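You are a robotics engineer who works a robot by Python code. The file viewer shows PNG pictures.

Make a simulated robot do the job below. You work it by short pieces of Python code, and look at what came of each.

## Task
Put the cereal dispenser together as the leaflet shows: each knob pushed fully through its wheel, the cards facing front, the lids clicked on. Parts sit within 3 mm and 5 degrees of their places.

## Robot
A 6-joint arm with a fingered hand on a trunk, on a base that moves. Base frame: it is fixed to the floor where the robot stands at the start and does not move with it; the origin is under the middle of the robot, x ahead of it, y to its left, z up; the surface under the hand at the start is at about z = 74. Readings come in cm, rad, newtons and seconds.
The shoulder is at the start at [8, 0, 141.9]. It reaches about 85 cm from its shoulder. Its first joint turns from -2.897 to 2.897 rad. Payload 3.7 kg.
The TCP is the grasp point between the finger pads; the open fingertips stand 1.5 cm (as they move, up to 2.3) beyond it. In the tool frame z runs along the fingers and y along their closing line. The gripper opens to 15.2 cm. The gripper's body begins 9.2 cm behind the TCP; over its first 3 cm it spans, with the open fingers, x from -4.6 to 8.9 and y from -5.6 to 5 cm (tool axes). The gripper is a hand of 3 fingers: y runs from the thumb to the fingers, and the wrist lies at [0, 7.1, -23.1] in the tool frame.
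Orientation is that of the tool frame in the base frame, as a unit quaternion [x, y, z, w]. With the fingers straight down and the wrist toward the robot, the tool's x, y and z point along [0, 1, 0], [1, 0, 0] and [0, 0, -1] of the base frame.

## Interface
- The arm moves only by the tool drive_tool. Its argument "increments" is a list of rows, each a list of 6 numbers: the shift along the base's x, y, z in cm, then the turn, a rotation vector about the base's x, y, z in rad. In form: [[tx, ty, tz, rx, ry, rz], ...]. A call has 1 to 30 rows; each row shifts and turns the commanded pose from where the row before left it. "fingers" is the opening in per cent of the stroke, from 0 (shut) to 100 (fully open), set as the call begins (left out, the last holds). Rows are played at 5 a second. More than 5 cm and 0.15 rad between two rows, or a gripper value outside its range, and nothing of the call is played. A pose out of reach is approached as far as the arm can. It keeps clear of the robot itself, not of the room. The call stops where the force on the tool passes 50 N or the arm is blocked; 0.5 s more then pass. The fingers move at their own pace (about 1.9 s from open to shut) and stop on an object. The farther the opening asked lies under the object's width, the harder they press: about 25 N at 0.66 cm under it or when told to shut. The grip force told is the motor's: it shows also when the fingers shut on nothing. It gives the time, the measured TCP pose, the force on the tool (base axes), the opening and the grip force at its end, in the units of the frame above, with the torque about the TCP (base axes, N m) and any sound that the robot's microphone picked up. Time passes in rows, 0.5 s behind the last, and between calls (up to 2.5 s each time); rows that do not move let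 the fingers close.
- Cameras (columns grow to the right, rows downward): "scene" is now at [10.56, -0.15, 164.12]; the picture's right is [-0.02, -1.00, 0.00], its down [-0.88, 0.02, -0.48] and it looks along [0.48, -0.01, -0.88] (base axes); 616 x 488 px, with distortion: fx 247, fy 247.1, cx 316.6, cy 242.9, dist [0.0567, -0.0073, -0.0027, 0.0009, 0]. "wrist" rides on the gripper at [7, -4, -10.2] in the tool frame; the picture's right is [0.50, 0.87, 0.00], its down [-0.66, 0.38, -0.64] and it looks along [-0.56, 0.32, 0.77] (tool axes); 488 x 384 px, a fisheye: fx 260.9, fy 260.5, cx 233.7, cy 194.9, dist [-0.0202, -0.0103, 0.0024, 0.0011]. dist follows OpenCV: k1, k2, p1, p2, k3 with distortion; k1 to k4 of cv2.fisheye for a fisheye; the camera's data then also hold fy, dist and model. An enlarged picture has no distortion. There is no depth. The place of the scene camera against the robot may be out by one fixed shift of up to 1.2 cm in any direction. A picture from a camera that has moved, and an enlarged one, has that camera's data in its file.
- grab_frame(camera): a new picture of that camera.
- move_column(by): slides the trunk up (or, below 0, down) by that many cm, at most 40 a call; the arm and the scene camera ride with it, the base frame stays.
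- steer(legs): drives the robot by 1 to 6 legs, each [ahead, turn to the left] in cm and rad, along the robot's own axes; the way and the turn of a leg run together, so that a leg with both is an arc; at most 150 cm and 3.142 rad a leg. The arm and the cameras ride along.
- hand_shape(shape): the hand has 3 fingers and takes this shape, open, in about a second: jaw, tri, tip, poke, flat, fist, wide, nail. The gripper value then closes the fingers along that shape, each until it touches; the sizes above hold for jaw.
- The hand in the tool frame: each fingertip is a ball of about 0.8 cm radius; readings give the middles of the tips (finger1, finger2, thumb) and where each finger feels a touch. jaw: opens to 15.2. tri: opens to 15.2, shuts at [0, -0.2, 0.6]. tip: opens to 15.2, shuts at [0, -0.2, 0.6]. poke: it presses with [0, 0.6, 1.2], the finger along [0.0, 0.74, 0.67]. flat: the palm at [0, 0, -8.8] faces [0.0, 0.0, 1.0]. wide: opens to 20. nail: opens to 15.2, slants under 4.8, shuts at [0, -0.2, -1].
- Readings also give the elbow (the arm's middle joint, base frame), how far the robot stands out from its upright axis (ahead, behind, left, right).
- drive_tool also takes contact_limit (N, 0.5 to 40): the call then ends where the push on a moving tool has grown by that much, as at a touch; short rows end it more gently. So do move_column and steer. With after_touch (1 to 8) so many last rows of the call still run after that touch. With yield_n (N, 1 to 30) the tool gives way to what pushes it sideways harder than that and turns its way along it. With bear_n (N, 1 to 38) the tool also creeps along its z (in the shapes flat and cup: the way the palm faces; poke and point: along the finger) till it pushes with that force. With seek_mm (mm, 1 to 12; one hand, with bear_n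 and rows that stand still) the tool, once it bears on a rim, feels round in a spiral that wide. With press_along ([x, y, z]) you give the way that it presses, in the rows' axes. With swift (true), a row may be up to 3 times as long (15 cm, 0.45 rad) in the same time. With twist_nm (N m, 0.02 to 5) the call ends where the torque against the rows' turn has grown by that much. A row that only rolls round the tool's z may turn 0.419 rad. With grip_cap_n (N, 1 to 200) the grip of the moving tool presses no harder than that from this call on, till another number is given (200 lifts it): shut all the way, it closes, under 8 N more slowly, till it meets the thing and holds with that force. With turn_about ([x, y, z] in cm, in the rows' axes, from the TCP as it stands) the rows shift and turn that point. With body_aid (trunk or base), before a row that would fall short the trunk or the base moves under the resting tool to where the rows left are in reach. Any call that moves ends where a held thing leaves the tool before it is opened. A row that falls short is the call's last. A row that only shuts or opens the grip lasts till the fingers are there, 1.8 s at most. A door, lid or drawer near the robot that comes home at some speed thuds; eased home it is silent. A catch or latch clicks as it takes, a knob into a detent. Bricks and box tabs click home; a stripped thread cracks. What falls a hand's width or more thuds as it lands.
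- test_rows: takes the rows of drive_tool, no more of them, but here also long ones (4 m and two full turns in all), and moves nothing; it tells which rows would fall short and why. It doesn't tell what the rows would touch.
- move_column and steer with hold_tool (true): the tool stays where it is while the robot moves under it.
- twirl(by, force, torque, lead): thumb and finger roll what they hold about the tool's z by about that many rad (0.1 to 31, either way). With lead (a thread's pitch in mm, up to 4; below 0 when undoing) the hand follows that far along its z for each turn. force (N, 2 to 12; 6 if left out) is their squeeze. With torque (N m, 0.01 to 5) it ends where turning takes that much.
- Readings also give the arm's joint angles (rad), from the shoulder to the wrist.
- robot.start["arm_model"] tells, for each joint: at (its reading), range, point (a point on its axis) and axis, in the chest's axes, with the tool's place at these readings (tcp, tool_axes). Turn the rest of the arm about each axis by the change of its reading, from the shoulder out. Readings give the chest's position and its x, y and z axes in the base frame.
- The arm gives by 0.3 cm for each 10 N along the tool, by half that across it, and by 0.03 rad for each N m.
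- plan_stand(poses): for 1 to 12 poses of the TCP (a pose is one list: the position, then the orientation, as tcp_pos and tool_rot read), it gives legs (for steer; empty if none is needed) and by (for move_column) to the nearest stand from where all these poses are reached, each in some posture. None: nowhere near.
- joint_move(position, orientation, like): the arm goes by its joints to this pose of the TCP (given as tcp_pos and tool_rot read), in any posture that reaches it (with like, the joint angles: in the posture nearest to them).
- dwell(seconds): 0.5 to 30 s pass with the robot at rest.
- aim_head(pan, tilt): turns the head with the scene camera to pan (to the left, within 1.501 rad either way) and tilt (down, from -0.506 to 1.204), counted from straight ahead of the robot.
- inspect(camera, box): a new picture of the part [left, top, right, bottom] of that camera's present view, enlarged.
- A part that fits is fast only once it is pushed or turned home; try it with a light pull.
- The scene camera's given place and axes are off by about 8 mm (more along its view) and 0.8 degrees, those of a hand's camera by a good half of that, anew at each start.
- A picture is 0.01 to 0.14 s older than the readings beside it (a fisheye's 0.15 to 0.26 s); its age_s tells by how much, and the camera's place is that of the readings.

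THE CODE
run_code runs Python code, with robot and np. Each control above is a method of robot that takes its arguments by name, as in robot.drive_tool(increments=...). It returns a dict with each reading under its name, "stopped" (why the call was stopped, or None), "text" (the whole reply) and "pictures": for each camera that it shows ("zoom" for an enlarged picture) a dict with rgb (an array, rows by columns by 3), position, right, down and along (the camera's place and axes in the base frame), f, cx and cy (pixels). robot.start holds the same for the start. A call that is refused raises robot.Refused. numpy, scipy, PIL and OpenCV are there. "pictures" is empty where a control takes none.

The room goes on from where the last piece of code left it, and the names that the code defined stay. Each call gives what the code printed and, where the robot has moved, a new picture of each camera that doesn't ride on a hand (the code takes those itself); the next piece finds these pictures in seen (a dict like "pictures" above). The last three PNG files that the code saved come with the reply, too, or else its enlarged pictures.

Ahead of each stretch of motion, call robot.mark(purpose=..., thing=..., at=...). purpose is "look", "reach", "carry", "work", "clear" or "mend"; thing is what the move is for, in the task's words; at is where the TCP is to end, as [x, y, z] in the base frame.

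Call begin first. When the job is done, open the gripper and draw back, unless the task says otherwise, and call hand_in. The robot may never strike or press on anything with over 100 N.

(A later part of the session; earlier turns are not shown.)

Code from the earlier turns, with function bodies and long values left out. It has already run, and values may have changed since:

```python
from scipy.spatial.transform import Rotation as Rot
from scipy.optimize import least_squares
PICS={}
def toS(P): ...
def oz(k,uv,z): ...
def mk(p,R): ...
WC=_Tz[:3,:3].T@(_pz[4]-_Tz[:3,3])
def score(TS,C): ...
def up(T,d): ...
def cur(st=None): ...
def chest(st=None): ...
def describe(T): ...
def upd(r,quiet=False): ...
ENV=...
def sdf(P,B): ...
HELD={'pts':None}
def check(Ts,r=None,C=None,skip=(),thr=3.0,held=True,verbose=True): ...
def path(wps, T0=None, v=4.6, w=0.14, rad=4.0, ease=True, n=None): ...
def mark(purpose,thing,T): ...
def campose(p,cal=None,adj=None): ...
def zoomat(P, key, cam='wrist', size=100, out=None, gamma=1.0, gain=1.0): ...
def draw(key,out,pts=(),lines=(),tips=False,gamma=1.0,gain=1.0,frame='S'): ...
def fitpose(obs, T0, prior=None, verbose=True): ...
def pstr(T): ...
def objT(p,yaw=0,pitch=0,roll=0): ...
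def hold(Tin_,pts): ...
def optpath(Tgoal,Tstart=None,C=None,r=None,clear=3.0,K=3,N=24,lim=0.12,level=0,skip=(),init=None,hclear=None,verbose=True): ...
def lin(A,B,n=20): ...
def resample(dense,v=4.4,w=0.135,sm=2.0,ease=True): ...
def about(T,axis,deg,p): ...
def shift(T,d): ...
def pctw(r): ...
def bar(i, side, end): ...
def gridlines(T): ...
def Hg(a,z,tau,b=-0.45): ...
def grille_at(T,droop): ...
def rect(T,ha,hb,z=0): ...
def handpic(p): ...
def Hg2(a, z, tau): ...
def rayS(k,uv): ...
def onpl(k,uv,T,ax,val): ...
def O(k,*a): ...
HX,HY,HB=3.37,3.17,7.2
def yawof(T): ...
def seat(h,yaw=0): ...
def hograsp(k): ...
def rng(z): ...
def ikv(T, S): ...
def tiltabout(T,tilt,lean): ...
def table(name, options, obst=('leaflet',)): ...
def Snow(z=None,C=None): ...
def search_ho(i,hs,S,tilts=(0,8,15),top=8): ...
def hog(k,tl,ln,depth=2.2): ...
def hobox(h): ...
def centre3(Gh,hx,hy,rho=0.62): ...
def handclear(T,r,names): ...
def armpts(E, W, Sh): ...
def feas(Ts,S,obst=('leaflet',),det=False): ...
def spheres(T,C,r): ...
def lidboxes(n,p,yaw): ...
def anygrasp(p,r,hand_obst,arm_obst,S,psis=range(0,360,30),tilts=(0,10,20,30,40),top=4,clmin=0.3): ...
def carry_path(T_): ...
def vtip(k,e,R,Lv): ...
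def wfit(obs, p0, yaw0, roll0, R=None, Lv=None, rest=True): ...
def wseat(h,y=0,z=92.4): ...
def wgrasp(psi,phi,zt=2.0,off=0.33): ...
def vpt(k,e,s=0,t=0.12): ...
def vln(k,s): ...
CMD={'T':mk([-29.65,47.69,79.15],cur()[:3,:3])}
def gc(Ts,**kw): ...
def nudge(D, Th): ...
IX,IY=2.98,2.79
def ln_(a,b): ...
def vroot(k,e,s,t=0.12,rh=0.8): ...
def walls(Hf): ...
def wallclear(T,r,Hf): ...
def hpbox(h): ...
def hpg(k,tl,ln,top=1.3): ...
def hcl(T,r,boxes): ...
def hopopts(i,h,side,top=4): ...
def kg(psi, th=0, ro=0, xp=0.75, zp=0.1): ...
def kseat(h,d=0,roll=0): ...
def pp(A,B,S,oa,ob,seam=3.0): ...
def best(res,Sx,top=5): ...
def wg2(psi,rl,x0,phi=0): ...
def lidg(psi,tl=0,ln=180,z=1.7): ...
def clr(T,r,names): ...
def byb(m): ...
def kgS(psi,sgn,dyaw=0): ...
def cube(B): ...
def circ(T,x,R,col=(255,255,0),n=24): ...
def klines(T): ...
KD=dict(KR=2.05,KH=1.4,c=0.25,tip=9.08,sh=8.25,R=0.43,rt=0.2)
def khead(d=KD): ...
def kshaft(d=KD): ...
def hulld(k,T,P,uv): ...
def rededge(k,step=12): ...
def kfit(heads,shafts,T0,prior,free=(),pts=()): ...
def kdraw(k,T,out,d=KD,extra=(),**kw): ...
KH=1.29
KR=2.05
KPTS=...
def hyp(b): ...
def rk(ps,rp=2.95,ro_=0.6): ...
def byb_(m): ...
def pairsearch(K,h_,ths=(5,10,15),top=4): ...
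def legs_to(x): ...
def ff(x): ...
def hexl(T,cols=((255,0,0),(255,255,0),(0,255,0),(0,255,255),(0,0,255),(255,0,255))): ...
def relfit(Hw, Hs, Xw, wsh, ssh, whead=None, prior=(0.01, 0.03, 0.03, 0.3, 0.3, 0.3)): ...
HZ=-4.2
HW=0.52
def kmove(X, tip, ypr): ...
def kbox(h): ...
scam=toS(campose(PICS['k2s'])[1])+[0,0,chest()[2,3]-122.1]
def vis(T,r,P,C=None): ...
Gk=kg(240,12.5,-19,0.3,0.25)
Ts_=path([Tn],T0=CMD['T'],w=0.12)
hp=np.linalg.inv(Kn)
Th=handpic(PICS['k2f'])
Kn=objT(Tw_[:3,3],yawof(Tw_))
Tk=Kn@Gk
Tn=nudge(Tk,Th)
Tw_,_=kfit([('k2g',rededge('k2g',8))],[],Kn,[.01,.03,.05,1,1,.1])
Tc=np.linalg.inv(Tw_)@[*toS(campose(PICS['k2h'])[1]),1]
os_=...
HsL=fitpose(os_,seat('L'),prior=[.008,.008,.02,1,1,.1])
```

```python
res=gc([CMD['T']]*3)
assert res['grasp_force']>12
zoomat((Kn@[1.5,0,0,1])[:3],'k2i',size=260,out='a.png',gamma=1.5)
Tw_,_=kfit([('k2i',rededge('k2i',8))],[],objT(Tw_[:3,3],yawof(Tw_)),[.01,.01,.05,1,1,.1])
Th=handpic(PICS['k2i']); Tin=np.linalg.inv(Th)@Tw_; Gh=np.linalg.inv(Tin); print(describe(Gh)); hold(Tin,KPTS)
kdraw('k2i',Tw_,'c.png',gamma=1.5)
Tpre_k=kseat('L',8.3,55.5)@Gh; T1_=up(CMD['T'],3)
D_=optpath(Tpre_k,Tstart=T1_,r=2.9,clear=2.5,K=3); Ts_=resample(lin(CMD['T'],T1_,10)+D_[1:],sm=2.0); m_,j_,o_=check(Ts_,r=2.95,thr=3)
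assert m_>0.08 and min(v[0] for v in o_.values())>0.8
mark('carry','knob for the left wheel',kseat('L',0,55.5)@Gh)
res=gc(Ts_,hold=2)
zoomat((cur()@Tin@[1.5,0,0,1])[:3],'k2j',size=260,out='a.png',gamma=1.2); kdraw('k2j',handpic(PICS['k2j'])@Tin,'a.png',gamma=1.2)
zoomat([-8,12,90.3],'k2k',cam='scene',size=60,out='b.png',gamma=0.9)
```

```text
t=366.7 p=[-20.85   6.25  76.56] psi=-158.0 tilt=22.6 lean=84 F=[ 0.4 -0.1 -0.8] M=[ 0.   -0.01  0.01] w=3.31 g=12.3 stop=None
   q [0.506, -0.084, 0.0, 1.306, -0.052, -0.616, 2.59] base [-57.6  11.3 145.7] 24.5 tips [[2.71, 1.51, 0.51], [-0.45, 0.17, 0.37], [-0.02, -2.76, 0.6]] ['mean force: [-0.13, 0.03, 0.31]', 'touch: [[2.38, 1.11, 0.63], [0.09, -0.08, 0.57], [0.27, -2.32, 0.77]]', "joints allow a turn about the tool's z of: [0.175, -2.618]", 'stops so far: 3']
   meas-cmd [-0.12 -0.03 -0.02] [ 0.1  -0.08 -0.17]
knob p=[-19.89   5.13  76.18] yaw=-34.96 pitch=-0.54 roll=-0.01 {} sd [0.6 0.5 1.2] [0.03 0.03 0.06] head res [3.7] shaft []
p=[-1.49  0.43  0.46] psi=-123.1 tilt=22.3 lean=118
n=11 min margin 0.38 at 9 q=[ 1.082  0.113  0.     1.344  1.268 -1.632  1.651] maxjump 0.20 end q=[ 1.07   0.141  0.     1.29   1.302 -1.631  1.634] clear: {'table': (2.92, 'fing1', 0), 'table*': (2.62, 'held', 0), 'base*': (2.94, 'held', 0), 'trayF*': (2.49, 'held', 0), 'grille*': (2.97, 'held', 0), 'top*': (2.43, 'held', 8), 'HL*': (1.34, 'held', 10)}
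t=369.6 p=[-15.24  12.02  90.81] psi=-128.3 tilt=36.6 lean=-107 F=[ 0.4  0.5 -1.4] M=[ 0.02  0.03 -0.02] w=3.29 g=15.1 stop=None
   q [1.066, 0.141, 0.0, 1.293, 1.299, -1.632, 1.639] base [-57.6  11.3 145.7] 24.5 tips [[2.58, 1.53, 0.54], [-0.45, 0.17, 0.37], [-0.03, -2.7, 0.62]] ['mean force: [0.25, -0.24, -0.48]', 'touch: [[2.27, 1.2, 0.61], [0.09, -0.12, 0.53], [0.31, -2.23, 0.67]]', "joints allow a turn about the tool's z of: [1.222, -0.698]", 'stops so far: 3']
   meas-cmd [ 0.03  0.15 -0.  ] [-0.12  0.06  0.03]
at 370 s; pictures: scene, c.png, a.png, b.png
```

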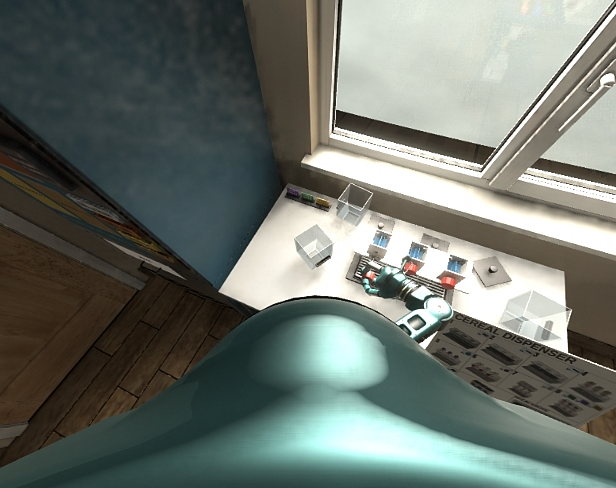

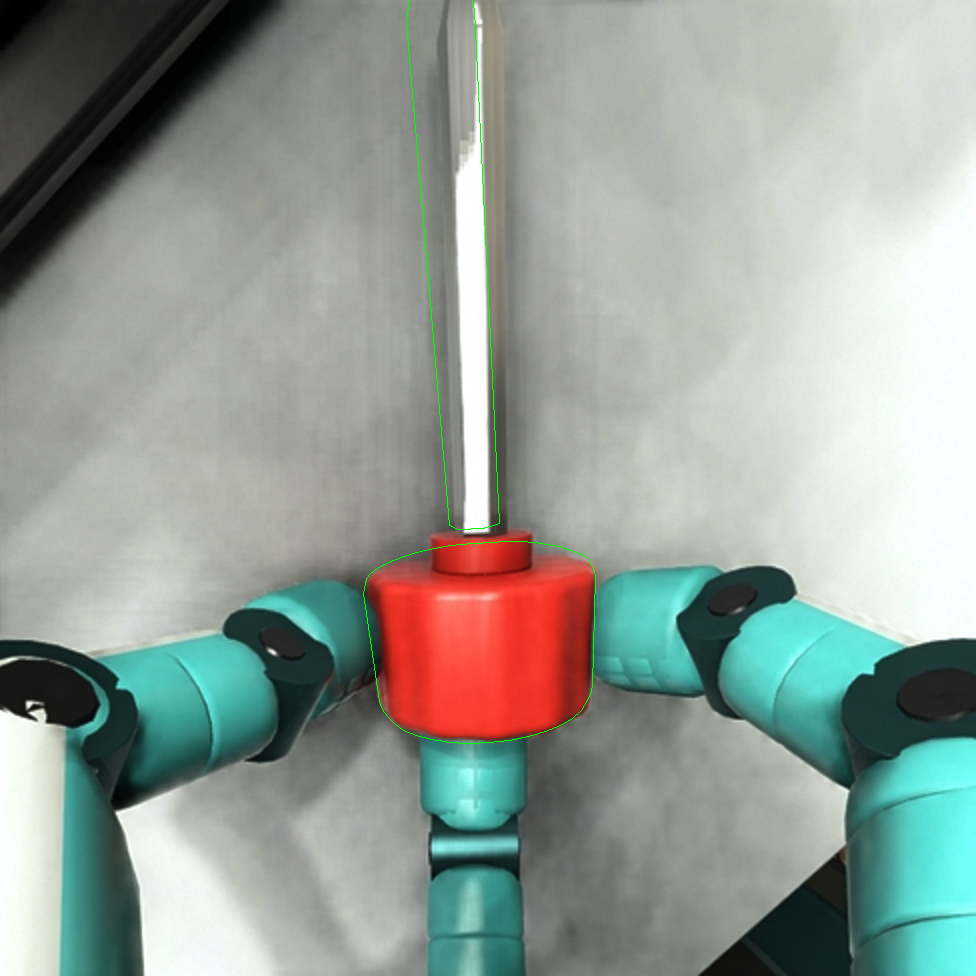

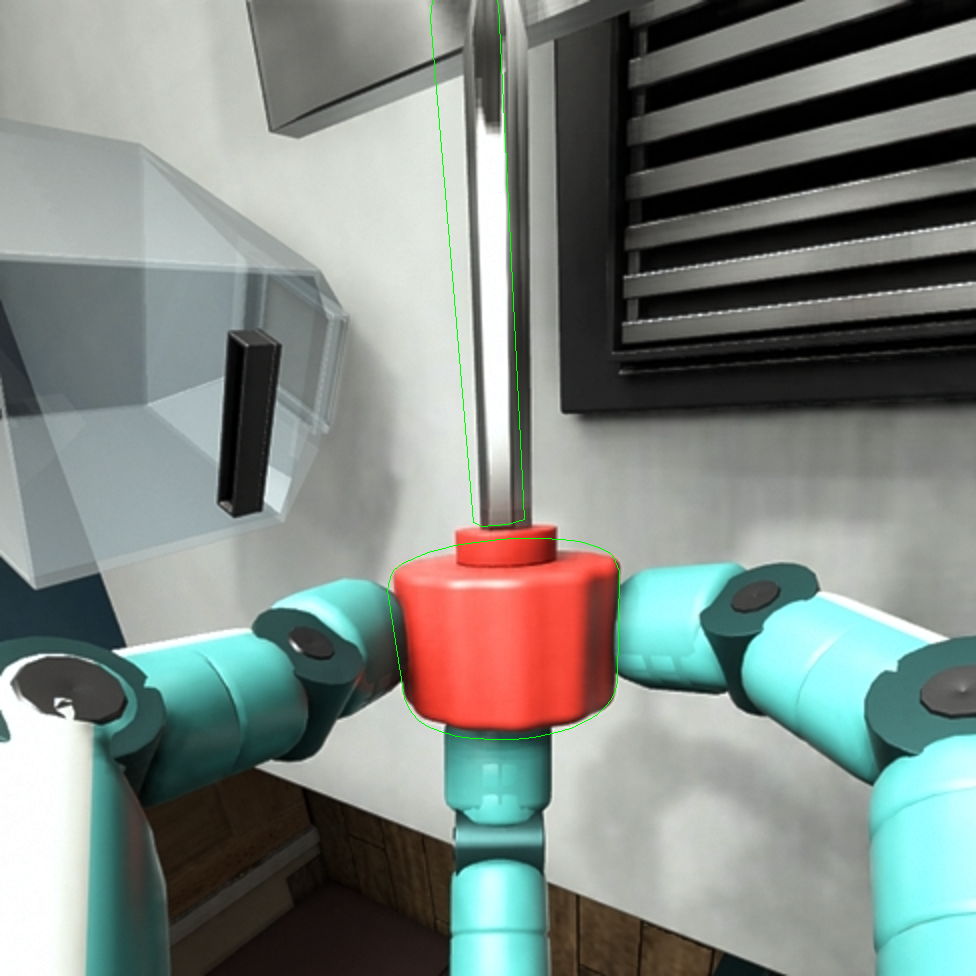

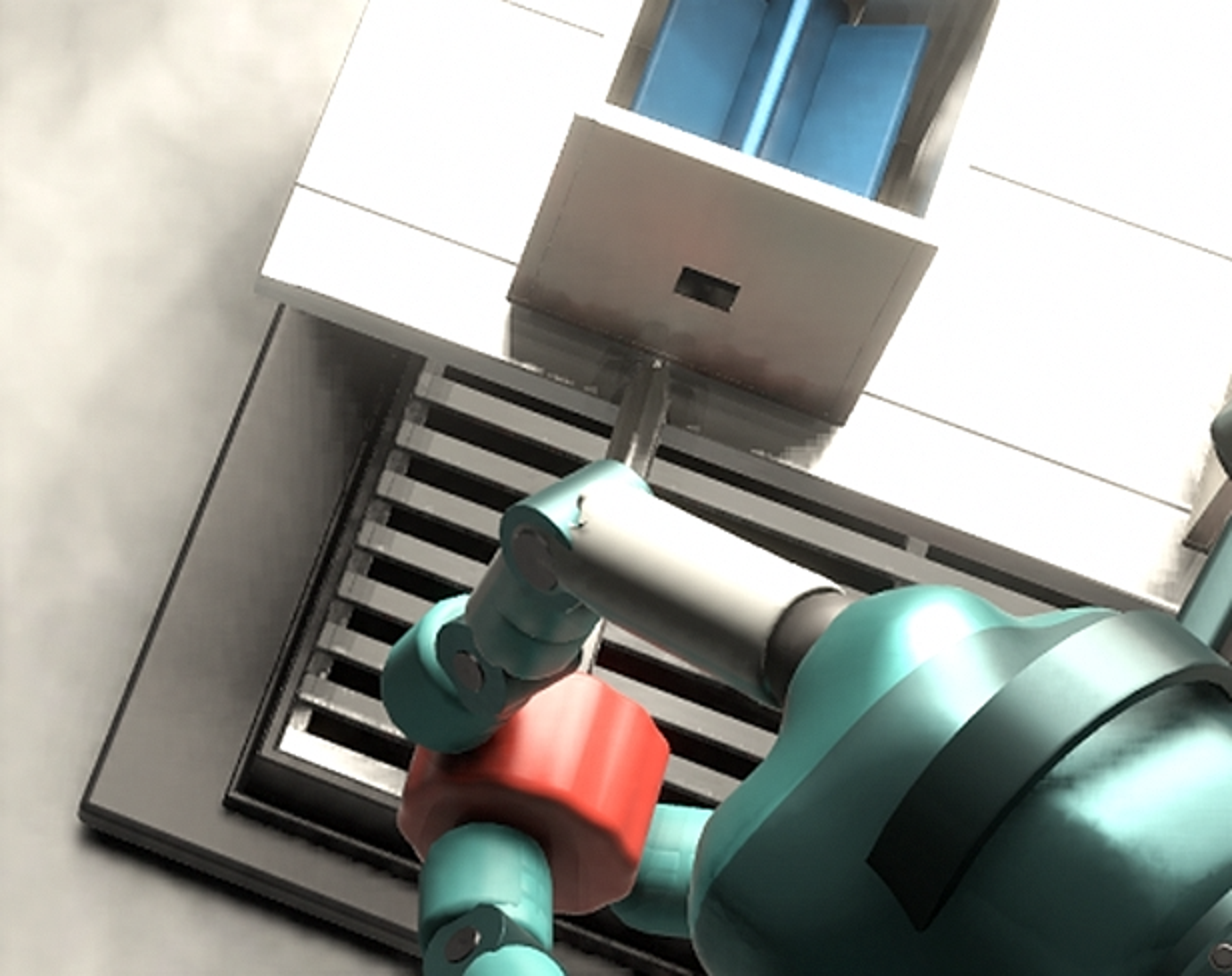

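```python
zoomat([-5.5,12,90.0],'k2l',cam='scene',size=42,out='b.png',gamma=0.7)
os_=O('k2k',((575,114),[-HX,HY,0]),((937,248),[-HX,-HY,0]),((507,297),[-HX,HY,-HB]),((842,425),[-HX,-HY,-HB]),((684,265),[-HX,HW,HZ+HW]),((741,287),[-HX,-HW,HZ+HW]),((674,291),[-HX,HW,HZ-HW]),((731,313),[-HX,-HW,HZ-HW]))
Hs=fitpose(os_,HsL,prior=[.005,.005,.005,1,1,.05])
print('plate corner scene',oz('k2k',(262,275),87.11),'wrist',oz('k2j',(270,130),87.11),oz('k2j',(640,0),87.11),oz('k2j',(247,0),87.11))
Th=handpic(PICS['k2j'])
hp_=np.array([(394,573),(405,566),(440,558),(575,552),(610,557),(620,570),(617,690),(605,712),(570,726),(520,729),(450,725),(415,714),(405,700),(398,620)],float)
wsh=[('k2j',[(464,42),(471,250),(480,520),(527,40),(530,250),(532,520),(473,2),(521,2)])]
Tw_,_=kfit([('k2j',hp_)],wsh,Th@Tin,[.005,.1,.1,.3,.3,.3]); Tin2_=np.linalg.inv(Th)@Tw_; print(pstr(np.linalg.inv(Tin)@Tin2_)); kdraw('k2j',Tw_,'a.png')
print('tip',(Tw_@[KD['tip'],0,0,1])[:3]); kdraw('k2k',Tw_,'c.png')
```

```text
fit p=[-0.38 11.88 94.32] yaw=-0.97 pitch=-0.68 roll=-0.09 res [1.0, 1.2, 1.1, 1.1, 0.3, 0.3, 1.4, 2.0] sd deg [0.19 0.21 0.23] cm [0.03 0.02 0.05]
plate corner scene [-4.922 19.364 87.11 ] wrist [-4.731 19.206 87.11 ] [-5.023 10.888 87.11 ] [-2.823 19.189 87.11 ]
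knob p=[-13.71  11.8   90.2 ] yaw=1.07 pitch=6.06 roll=55.45 {} sd [0.3 1.3 0.5] [0.05 0.05 0.12] head res [1.5] shaft [array([ 1.1,  0.5,  1.1, -1.1,  0.6,  0.9, -1.3,  0.7])]
p=[-0.02 -0.04  0.01] yaw=-4.27 pitch=4.31 roll=-0.15
tip [-4.804 11.966 89.252]
at 370 s; pictures: b.png, a.png, c.png
```

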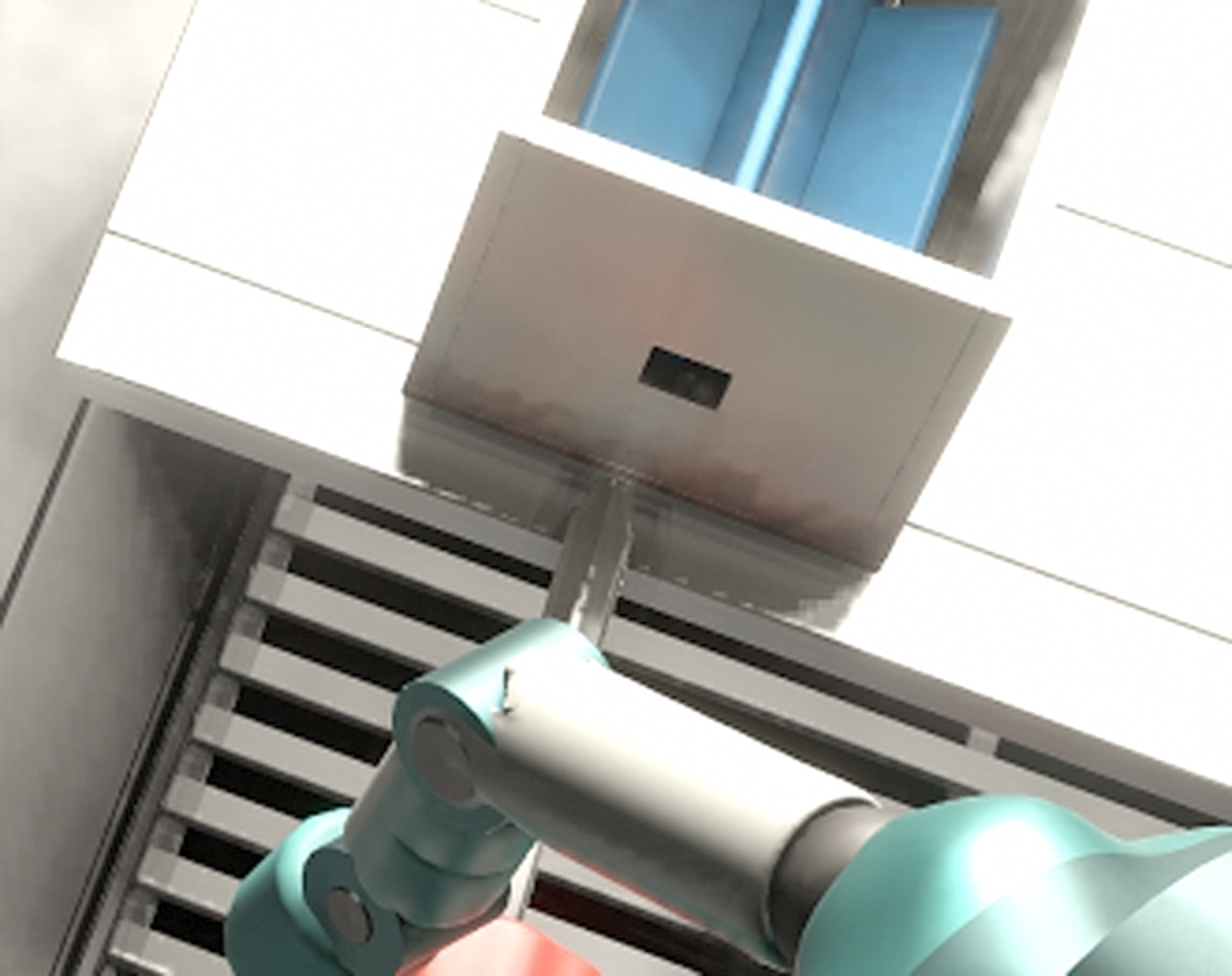

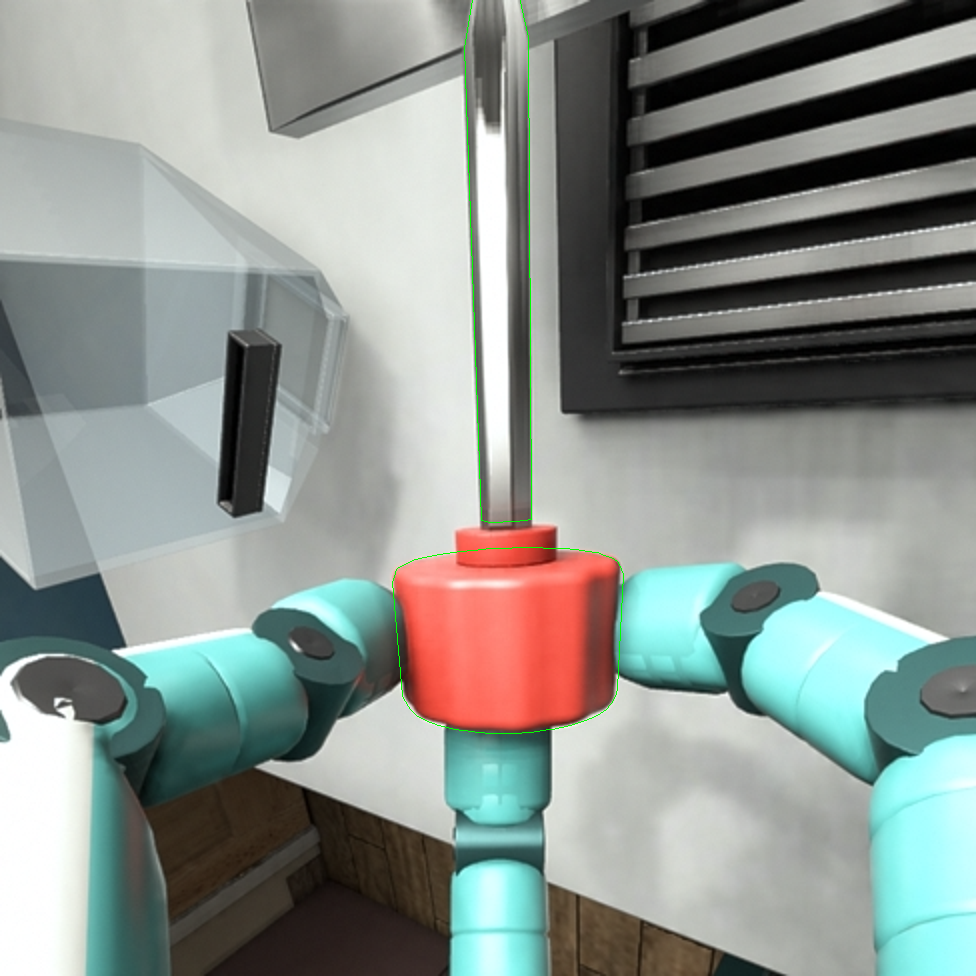

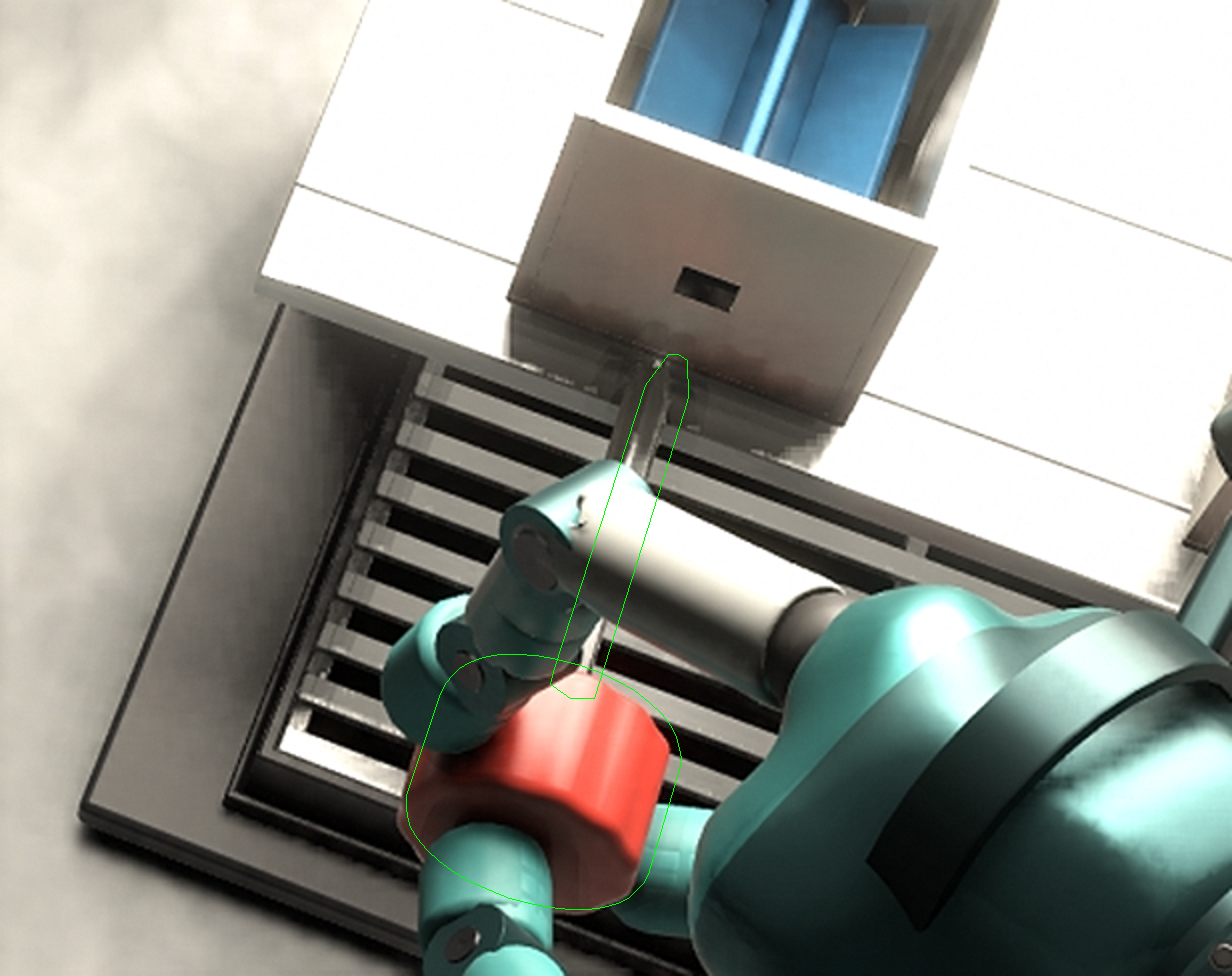

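```python
Hs=objT(Hs[:3,3],-0.6); Hs=fitpose(os_,Hs,prior=[.001,.001,.001,1,1,.02]); Hw=shift(Hs,[0.17,-0.16,0])
def relfit2(Hw,Hs,X0,items,prior=(.01,.05,.05,.3,.3,.3)):
    def un(x): return X0@mk(x[3:6],Rot.from_rotvec(x[:3]).as_matrix())
    def er(X): return [hulld(k,(Hw if PICS[k]['cam']=='wrist' else Hs)@X,khead() if kind=='h' else kshaft(),np.array(uv,float)) for k,kind,uv,sg in items]
    s=least_squares(lambda x:np.r_[np.concatenate([e/it[3] for e,it in zip(er(un(x)),items)]),x/np.array(prior)],np.zeros(6),x_scale=[.05]*3+[1]*3); X=un(s.x)
    print(pstr(X),'tip',(X@[KD['tip'],0,0,1])[:3].round(2),[e.round(0).tolist() for e in er(X)]); return X
items=[('k2j','h',hp_,4),('k2j','s',wsh[0][1],1.5),('k2k','h',[(585,673),(635,700),(668,742),(660,805),(632,893),(570,913),(398,822),(412,765)],3),('k2l','s',[(546,610),(570,525),(602,481),(618,477),(631,490),(633,540),(604,645),(533,895)],2)]
X=relfit2(Hw,Hs,np.linalg.inv(Hw)@Tw_,items); kdraw('k2l',Hs@X,'b.png',gamma=0.7)
```

```text
fit p=[-0.36 11.89 94.32] yaw=-0.61 pitch=-0.03 roll=-0.00 res [2.4, 4.1, 3.7, 1.4, 0.3, 0.5, 1.9, 2.2] sd deg [0.06 0.06 0.06] cm [0.02 0.01 0.02]
p=[-13.5   -0.13  -4.05] yaw=2.70 pitch=7.38 roll=55.45 tip [-4.62  0.29 -5.21] [[1.0, -2.0, -3.0, -1.0, -0.0, -3.0, -2.0, 1.0, 1.0, -3.0, -2.0, -0.0, -1.0, -2.0], [2.0, 0.0, 1.0, 0.0, 1.0, 2.0, -0.0, 3.0], [-1.0, -1.0, -0.0, -1.0, 2.0, -1.0, 2.0, -2.0], [1.0, 2.0, 1.0, 2.0, -0.0, -0.0, 1.0, 2.0]]
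at 370 s; pictures: b.png
```

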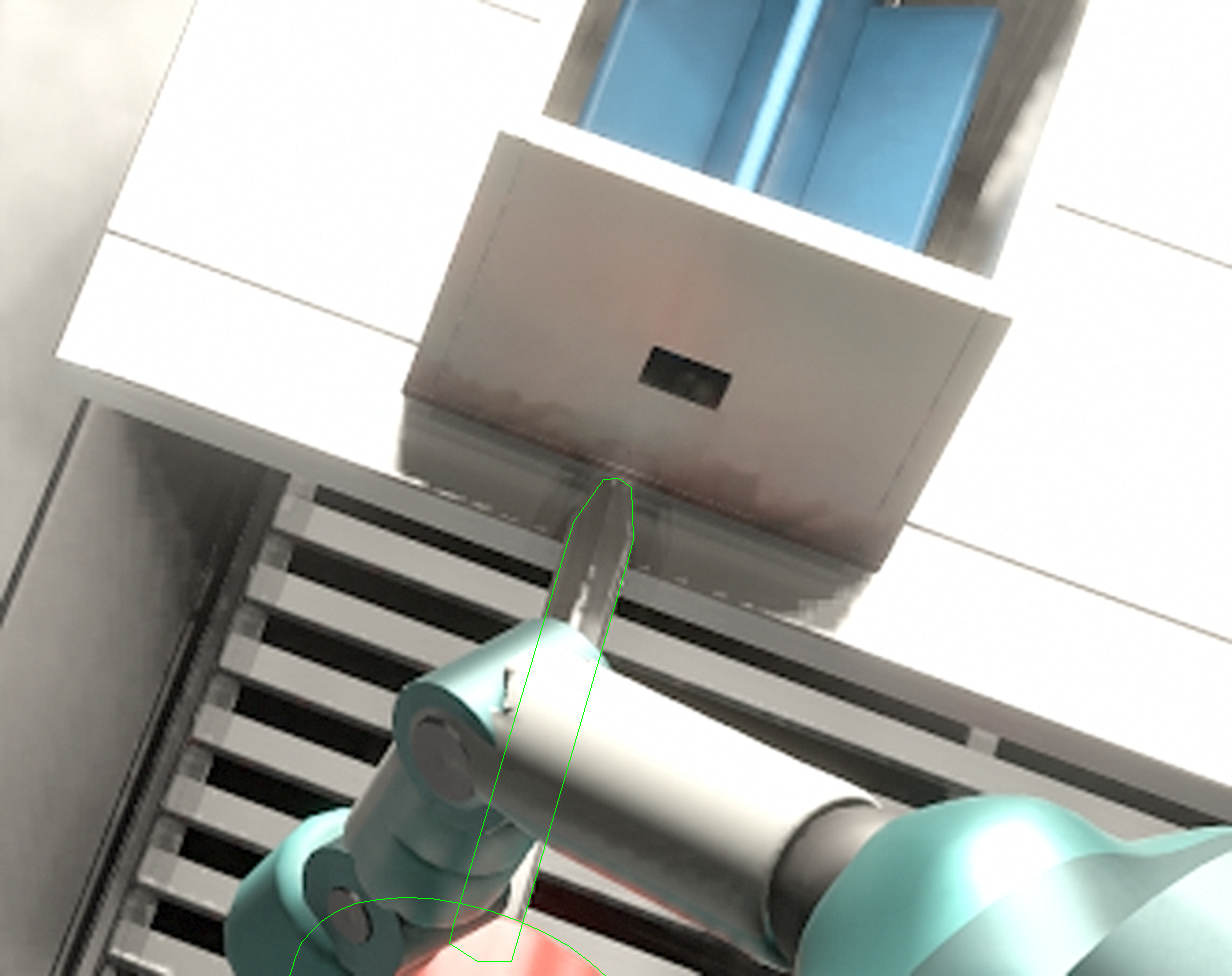

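```python
Tin=np.linalg.inv(Th)@Hw@X; hold(Tin,KPTS)
Tn=kmove(X,[-3.65,0,-4.2],(0,0,55.5)); print(describe(Tn)); m_,j_,o_=check([Tn,shift(Tn,[3,0,0]),shift(Tn,[7.3,0,0])],r=2.9,thr=5)
assert m_>0.1 and o_.get(('leaflet','r'),(5,))[0]>1.5
res=gc(lin(CMD['T'],Tn,3)[1:],hold=2,contact_limit=3)
zoomat((cur()@Tin@[1.5,0,0,1])[:3],'k2m',size=260,out='a.png',gamma=1.2); kdraw('k2m',handpic(PICS['k2m'])@Tin,'a.png',gamma=1.2)
zoomat([-7.5,12,90.2],'k2n',cam='scene',size=52,out='b.png',gamma=0.8)
```

```text
p=[-14.44  12.06  90.47] psi=-128.7 tilt=39.8 lean=-119
n=3 min margin 0.41 at 2 q=[ 0.97   0.311  0.     0.98   1.413 -1.453  1.422] maxjump 0.19 end q=[ 0.97   0.311  0.     0.98   1.413 -1.453  1.422] clear: {'top*': (1.13, 'held', 2), 'leaflet': (1.25, 'wrist', 2), 'HL*': (-3.01, 'held', 2), 'top': (1.06, 'fing0', 2), 'HM': (1.92, 'fing0', 2), 'HL': (0.63, 'fing2', 2), 'KM': (2.28, 'fing0', 2), 'back*': (3.46, 'held', 2)}
Traceback (most recent call last):
  File "code283", line 4, in <module>
    assert m_>0.1 and o_.get(('leaflet','r'),(5,))[0]>1.5
           ^^^^^^^^^^^^^^^^^^^^^^^^^^^^^^^^^^^^^^^^^^^^^^
AssertionError
at 370 s; pictures: none, as the robot has not moved
```

```python
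for r_ in (59,55.5,52,48):
    o=[]
    for x_ in (-3.65,-2,0,1.5,2.7,3.75):
        T_=kmove(X,[x_,0,-4.2],(0,0,r_)); S,N=spheres(T_,chest(),2.9); d=sdf(S[:,:3],ENV['leaflet'])-S[:,3]; o.append((round(float(d.min()),1),N[d.argmin()]))
    print(r_,o,(T_@[*WC,1])[:3].round(1))
zoomat([-19,-6,104],'wr1',cam='scene',size=110,out='a.png',gamma=0.7)
Wc=(cur()@[*WC,1])[:3]; print(Wc)
ls=[]; d_=Wc-scam; d_/=np.linalg.norm(d_); e1=np.cross(d_,[0,0,1]); e1/=np.linalg.norm(e1); e2=np.cross(d_,e1)
ls=[(Wc+5.7*(e1*np.cos(a)+e2*np.sin(a)),Wc+5.7*(e1*np.cos(a+.2)+e2*np.sin(a+.2))) for a in np.arange(0,6.3,.2)]
draw('wr1','a.png',lines=ls+cube(ENV['leaflet']),gamma=0.7)
```

```text
59 [(3.0, 'wrist'), (2.0, 'wrist'), (0.9, 'wrist'), (0.3, 'wrist'), (0.1, 'wrist'), (0.1, 'wrist')] [-17.7  -5.8 102.7]
55.5 [(4.0, 'wrist'), (2.9, 'wrist'), (1.9, 'wrist'), (1.4, 'wrist'), (1.2, 'wrist'), (1.3, 'wrist')] [-17.7  -5.  103.7]
52 [(4.9, 'wrist'), (3.9, 'wrist'), (3.0, 'wrist'), (2.6, 'wrist'), (2.5, 'wrist'), (2.5, 'wrist')] [-17.7  -4.2 104.7]
48 [(6.1, 'wrist'), (5.2, 'wrist'), (4.4, 'wrist'), (4.1, 'wrist'), (3.9, 'wrist'), (3.9, 'wrist')] [-17.7  -3.1 105.8]
[-23.3    -5.421 105.382]
at 370 s; pictures: a.png
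```

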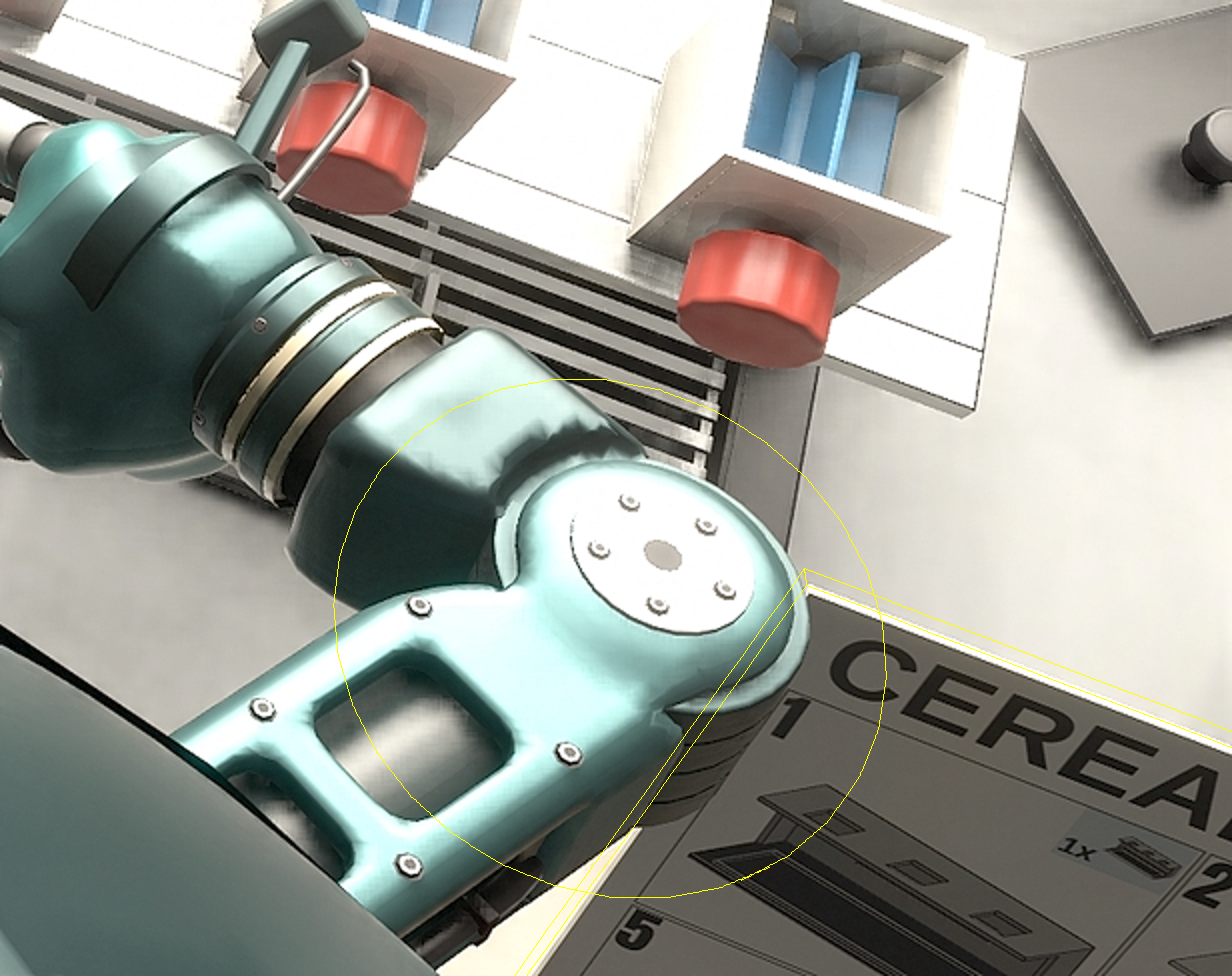

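```python
Tn=kmove(X,[-3.65,0,-4.2],(0,0,54)); print(describe(Tn))
res=gc(lin(CMD['T'],Tn,3)[1:],hold=2,contact_limit=3)
zoomat((cur()@Tin@[1.5,0,0,1])[:3],'k2m',size=260,out='a.png',gamma=1.2); kdraw('k2m',handpic(PICS['k2m'])@Tin,'a.png',gamma=1.2)
zoomat([-7.5,12,90.2],'k2n',cam='scene',size=52,out='b.png',gamma=0.8)
```

```text
p=[-14.44  12.07  90.47] psi=-128.4 tilt=38.5 lean=-119
t=370.8 p=[-14.48  12.16  90.69] psi=-128.5 tilt=38.4 lean=-119 F=[ 0.   0.6 -0.9] M=[0.01 0.02 0.01] w=3.28 g=14.9 stop=None
   q [1.079, 0.087, 0.0, 1.319, 1.361, -1.573, 1.506] base [-57.6  11.3 145.7] 24.5 tips [[2.58, 1.53, 0.54], [-0.45, 0.17, 0.37], [-0.03, -2.7, 0.62]] ['mean force: [-0.28, -0.34, -1.04]', 'touch: [[2.31, 1.07, 0.58], [0.13, -0.13, 0.55], [0.12, -2.17, 0.72]]', "joints allow a turn about the tool's z of: [1.222, -0.873]", 'stops so far: 3']
   meas-cmd [-0.04  0.08  0.22] [-0.04  0.2   0.03]
at 371 s; pictures: scene, a.png, b.png
```

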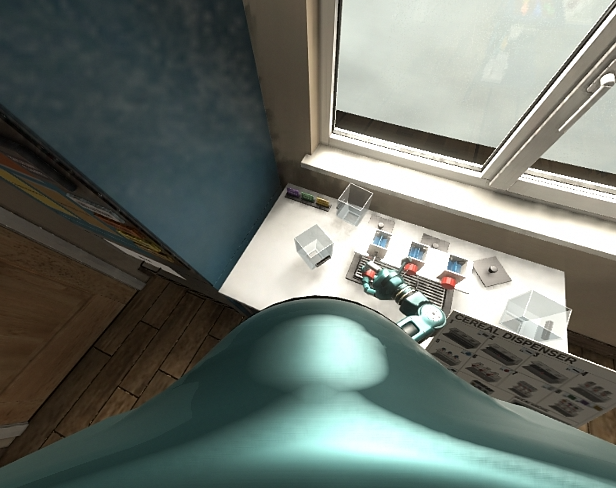

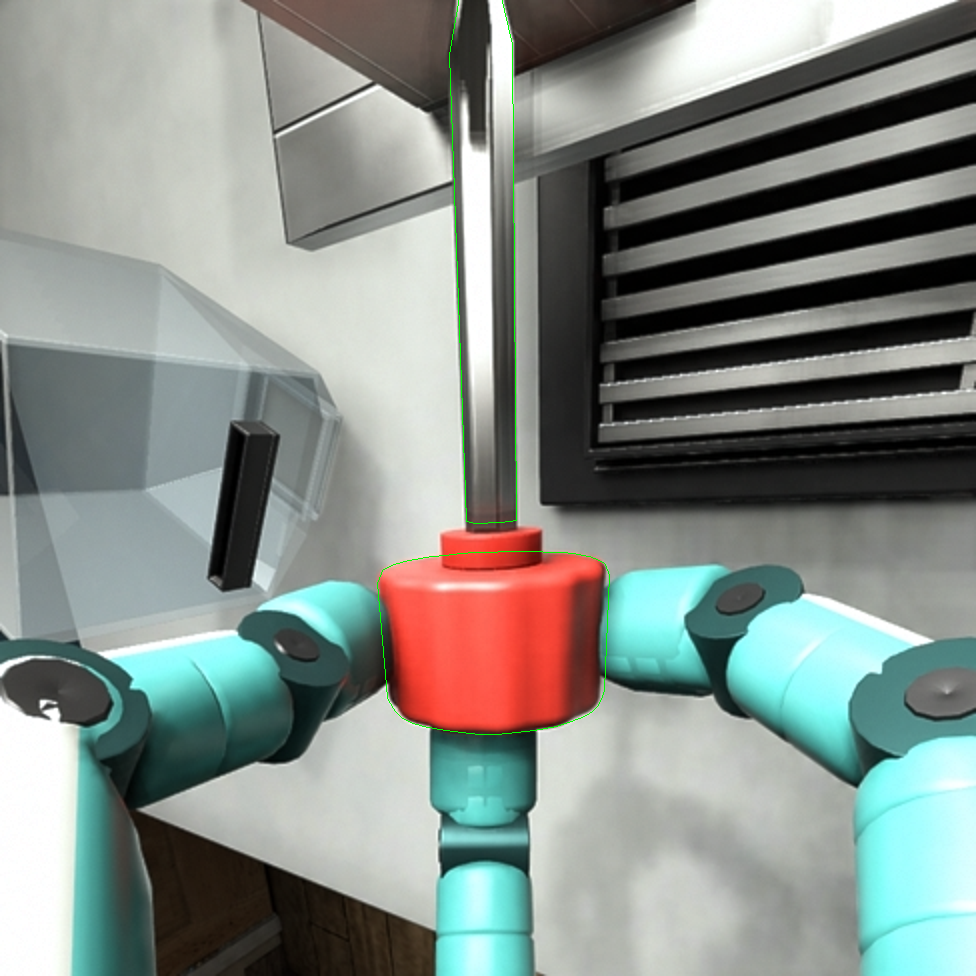

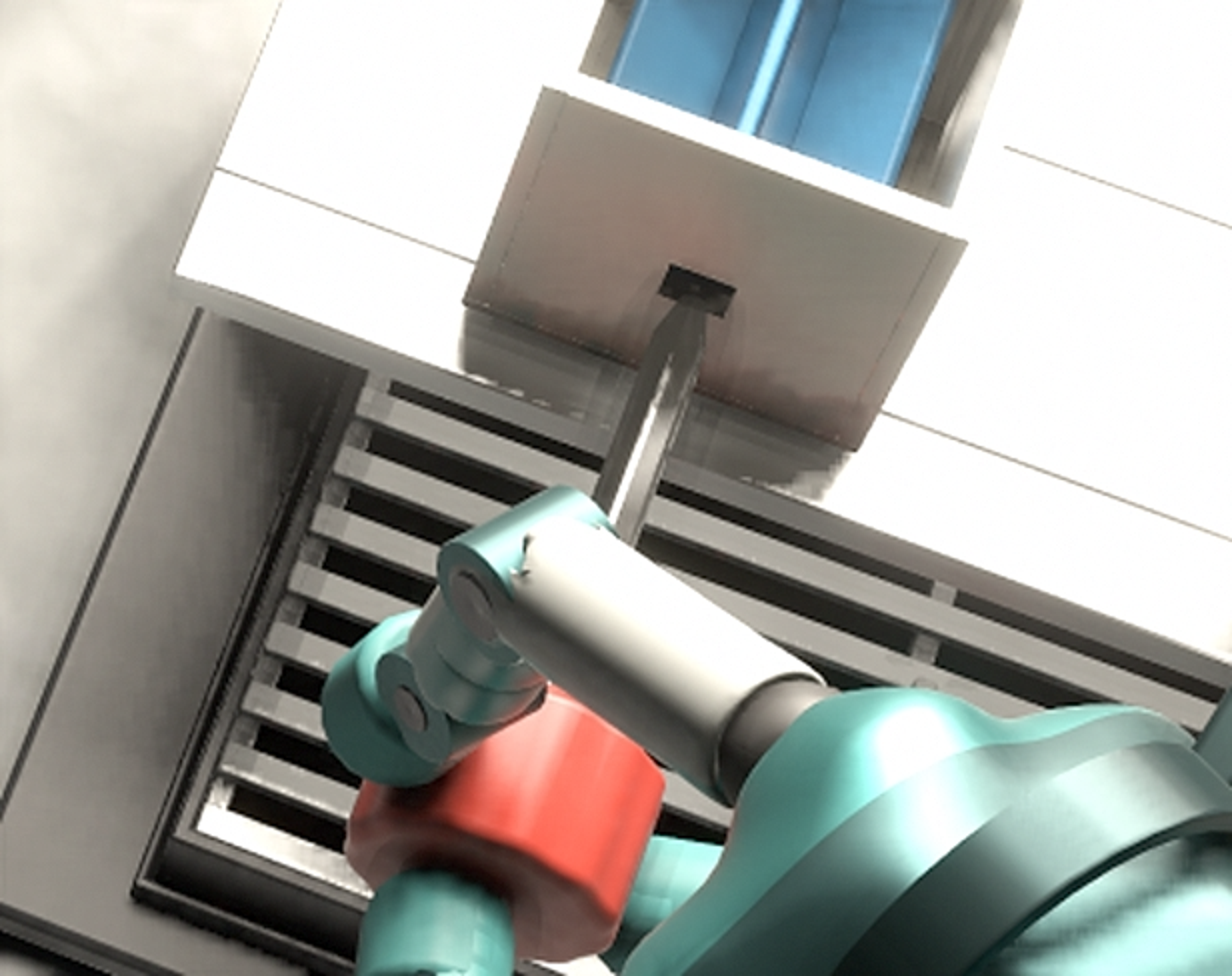

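```python
os_=O('k2n',((543,87),[-HX,HY,0]),((968,243),[-HX,-HY,0]),((462,302),[-HX,HY,-HB]),((856,451),[-HX,-HY,-HB]),((669,262),[-HX,HW,HZ+HW]),((736,288),[-HX,-HW,HZ+HW]),((658,293),[-HX,HW,HZ-HW]),((724,318),[-HX,-HW,HZ-HW]))
Hs=fitpose(os_,Hs,prior=[.001,.001,.001,1,1,.02])
ow=O('k2m',((424,110),[-HX,HY,-HB]),((243,0),ln_([-HX,HY,0],[-HX,HY,-HB])),((695,0),ln_([-HX,-HY,-HB],[-HX,HY,-HB])))
Hw=fitpose(ow,shift(Hs,[0.17,-0.16,0]),prior=[.002,.002,.002,.1,.1,.07])
print(oz('k2m',(287,241),87.11))
Th=handpic(PICS['k2m'])
hp_=np.array([(379,577),(390,570),(425,561),(560,555),(596,560),(606,573),(602,693),(590,715),(555,729),(505,732),(435,728),(400,717),(390,703)],float)
items=[('k2m','h',hp_,4),('k2m','s',[(449,50),(456,250),(466,520),(513,44),(515,250),(517,520),(458,2),(504,2)],1.5),('k2n','h',[(558,688),(630,735),(663,775),(654,840),(615,945),(550,960),(347,850),(360,795)],3),('k2n','s',[(593,495),(650,340),(677,305),(692,302),(706,314),(704,358),(637,547)],2)]
X=relfit2(Hw,Hs,np.linalg.inv(Hw)@Th@Tin,items,prior=(.01,.01,.01,.15,.15,.15)); print(pstr(np.linalg.inv(Hw)@Th@Tin))
```

```text
fit p=[-0.37 11.91 94.32] yaw=-0.62 pitch=-0.06 roll=-0.00 res [3.0, 3.7, 2.4, 0.9, 1.5, 0.9, 2.2, 1.7] sd deg [0.06 0.06 0.06] cm [0.02 0.01 0.02]
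fit p=[-0.36 11.94 94.35] yaw=-0.67 pitch=-0.04 roll=0.05 res [2.7, 0.5, 1.9] sd deg [0.11 0.11 0.11] cm [0.03 0.05 0.06]
[-4.867 19.476 87.11 ]
p=[-12.56  -0.04  -4.22] yaw=-0.08 pitch=0.32 roll=54.24 tip [-3.6  -0.05 -4.27] [[-0.0, -5.0, -5.0, -4.0, -1.0, -0.0, 2.0, 7.0, 7.0, 3.0, 3.0, 4.0, 1.0], [3.0, 0.0, -0.0, 3.0, 2.0, 2.0, 2.0, 3.0], [5.0, -2.0, -3.0, -3.0, -0.0, -4.0, 1.0, 1.0], [3.0, 3.0, 2.0, -1.0, 0.0, 1.0, 1.0]]
p=[-12.58  -0.16  -4.1 ] yaw=0.01 pitch=0.10 roll=54.29
at 371 s; pictures: none, as the robot has not moved
```

```python
Xe=objT([0,0,0],-0.6,0.2,54.2); Xe[:3,3]=np.array([-3.6,-0.06,-4.24])-Xe[:3,0]*KD['tip']
Tl_=[kmove(Xe,[x_,-0.009*(x_+3.5),-4.2],(-0.5,0,54.2)) for x_ in (-3.2,-2.7,-2.2,-1.6,-0.9,-0.1,0.7,1.5,2.2,2.8,3.25,3.6,3.85,4.0)]
check(Tl_,r=2.9,thr=3,held=False)
mark('work','knob for the left wheel',Tl_[-1])
res=gc(Tl_,hold=2,contact_limit=4.5)
zoomat((cur()@Tin@[1.5,0,0,1])[:3],'k2o',size=260,out='a.png',gamma=1.2)
zoomat([-3,12,91],'k2p',cam='scene',size=60,out='b.png',gamma=0.9); kdraw('k2p',Hs@objT([-HX-1.87,0,HZ],0,0,55),'b.png')
```

```text
n=14 min margin 0.43 at 13 q=[ 0.959  0.307  0.     1.003  1.395 -1.439  1.427] maxjump 0.03 end q=[ 0.959  0.307  0.     1.003  1.395 -1.439  1.427] clear: {'leaflet': (1.7, 'wrist', 10), 'top': (1.01, 'fing0', 13), 'HL': (0.35, 'fing2', 13), 'KM': (2.37, 'fing0', 12), 'HM': (1.72, 'fing0', 13)}
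t=375.1 p=[-7.01 11.99 90.55] psi=-128.2 tilt=38.5 lean=-120 F=[-2.2  0.2  1.6] M=[0.   0.02 0.  ] w=3.3 g=15.1 stop=None
   q [0.96, 0.298, 0.0, 1.019, 1.393, -1.442, 1.431] base [-57.8  11.2 145.7] 24.5 tips [[2.58, 1.53, 0.54], [-0.45, 0.17, 0.37], [-0.03, -2.7, 0.62]] ['mean force: [-1.89, 0.41, 0.82]', 'touch: [[2.23, 1.13, 0.63], [0.1, -0.07, 0.64], [0.22, -2.25, 0.76]]', "joints allow a turn about the tool's z of: [1.222, -4.887]", 'stops so far: 3']
   meas-cmd [-0.16 -0.06  0.08] [-0.3  -0.29 -0.06]
at 375 s; pictures: scene, a.png, b.png
```

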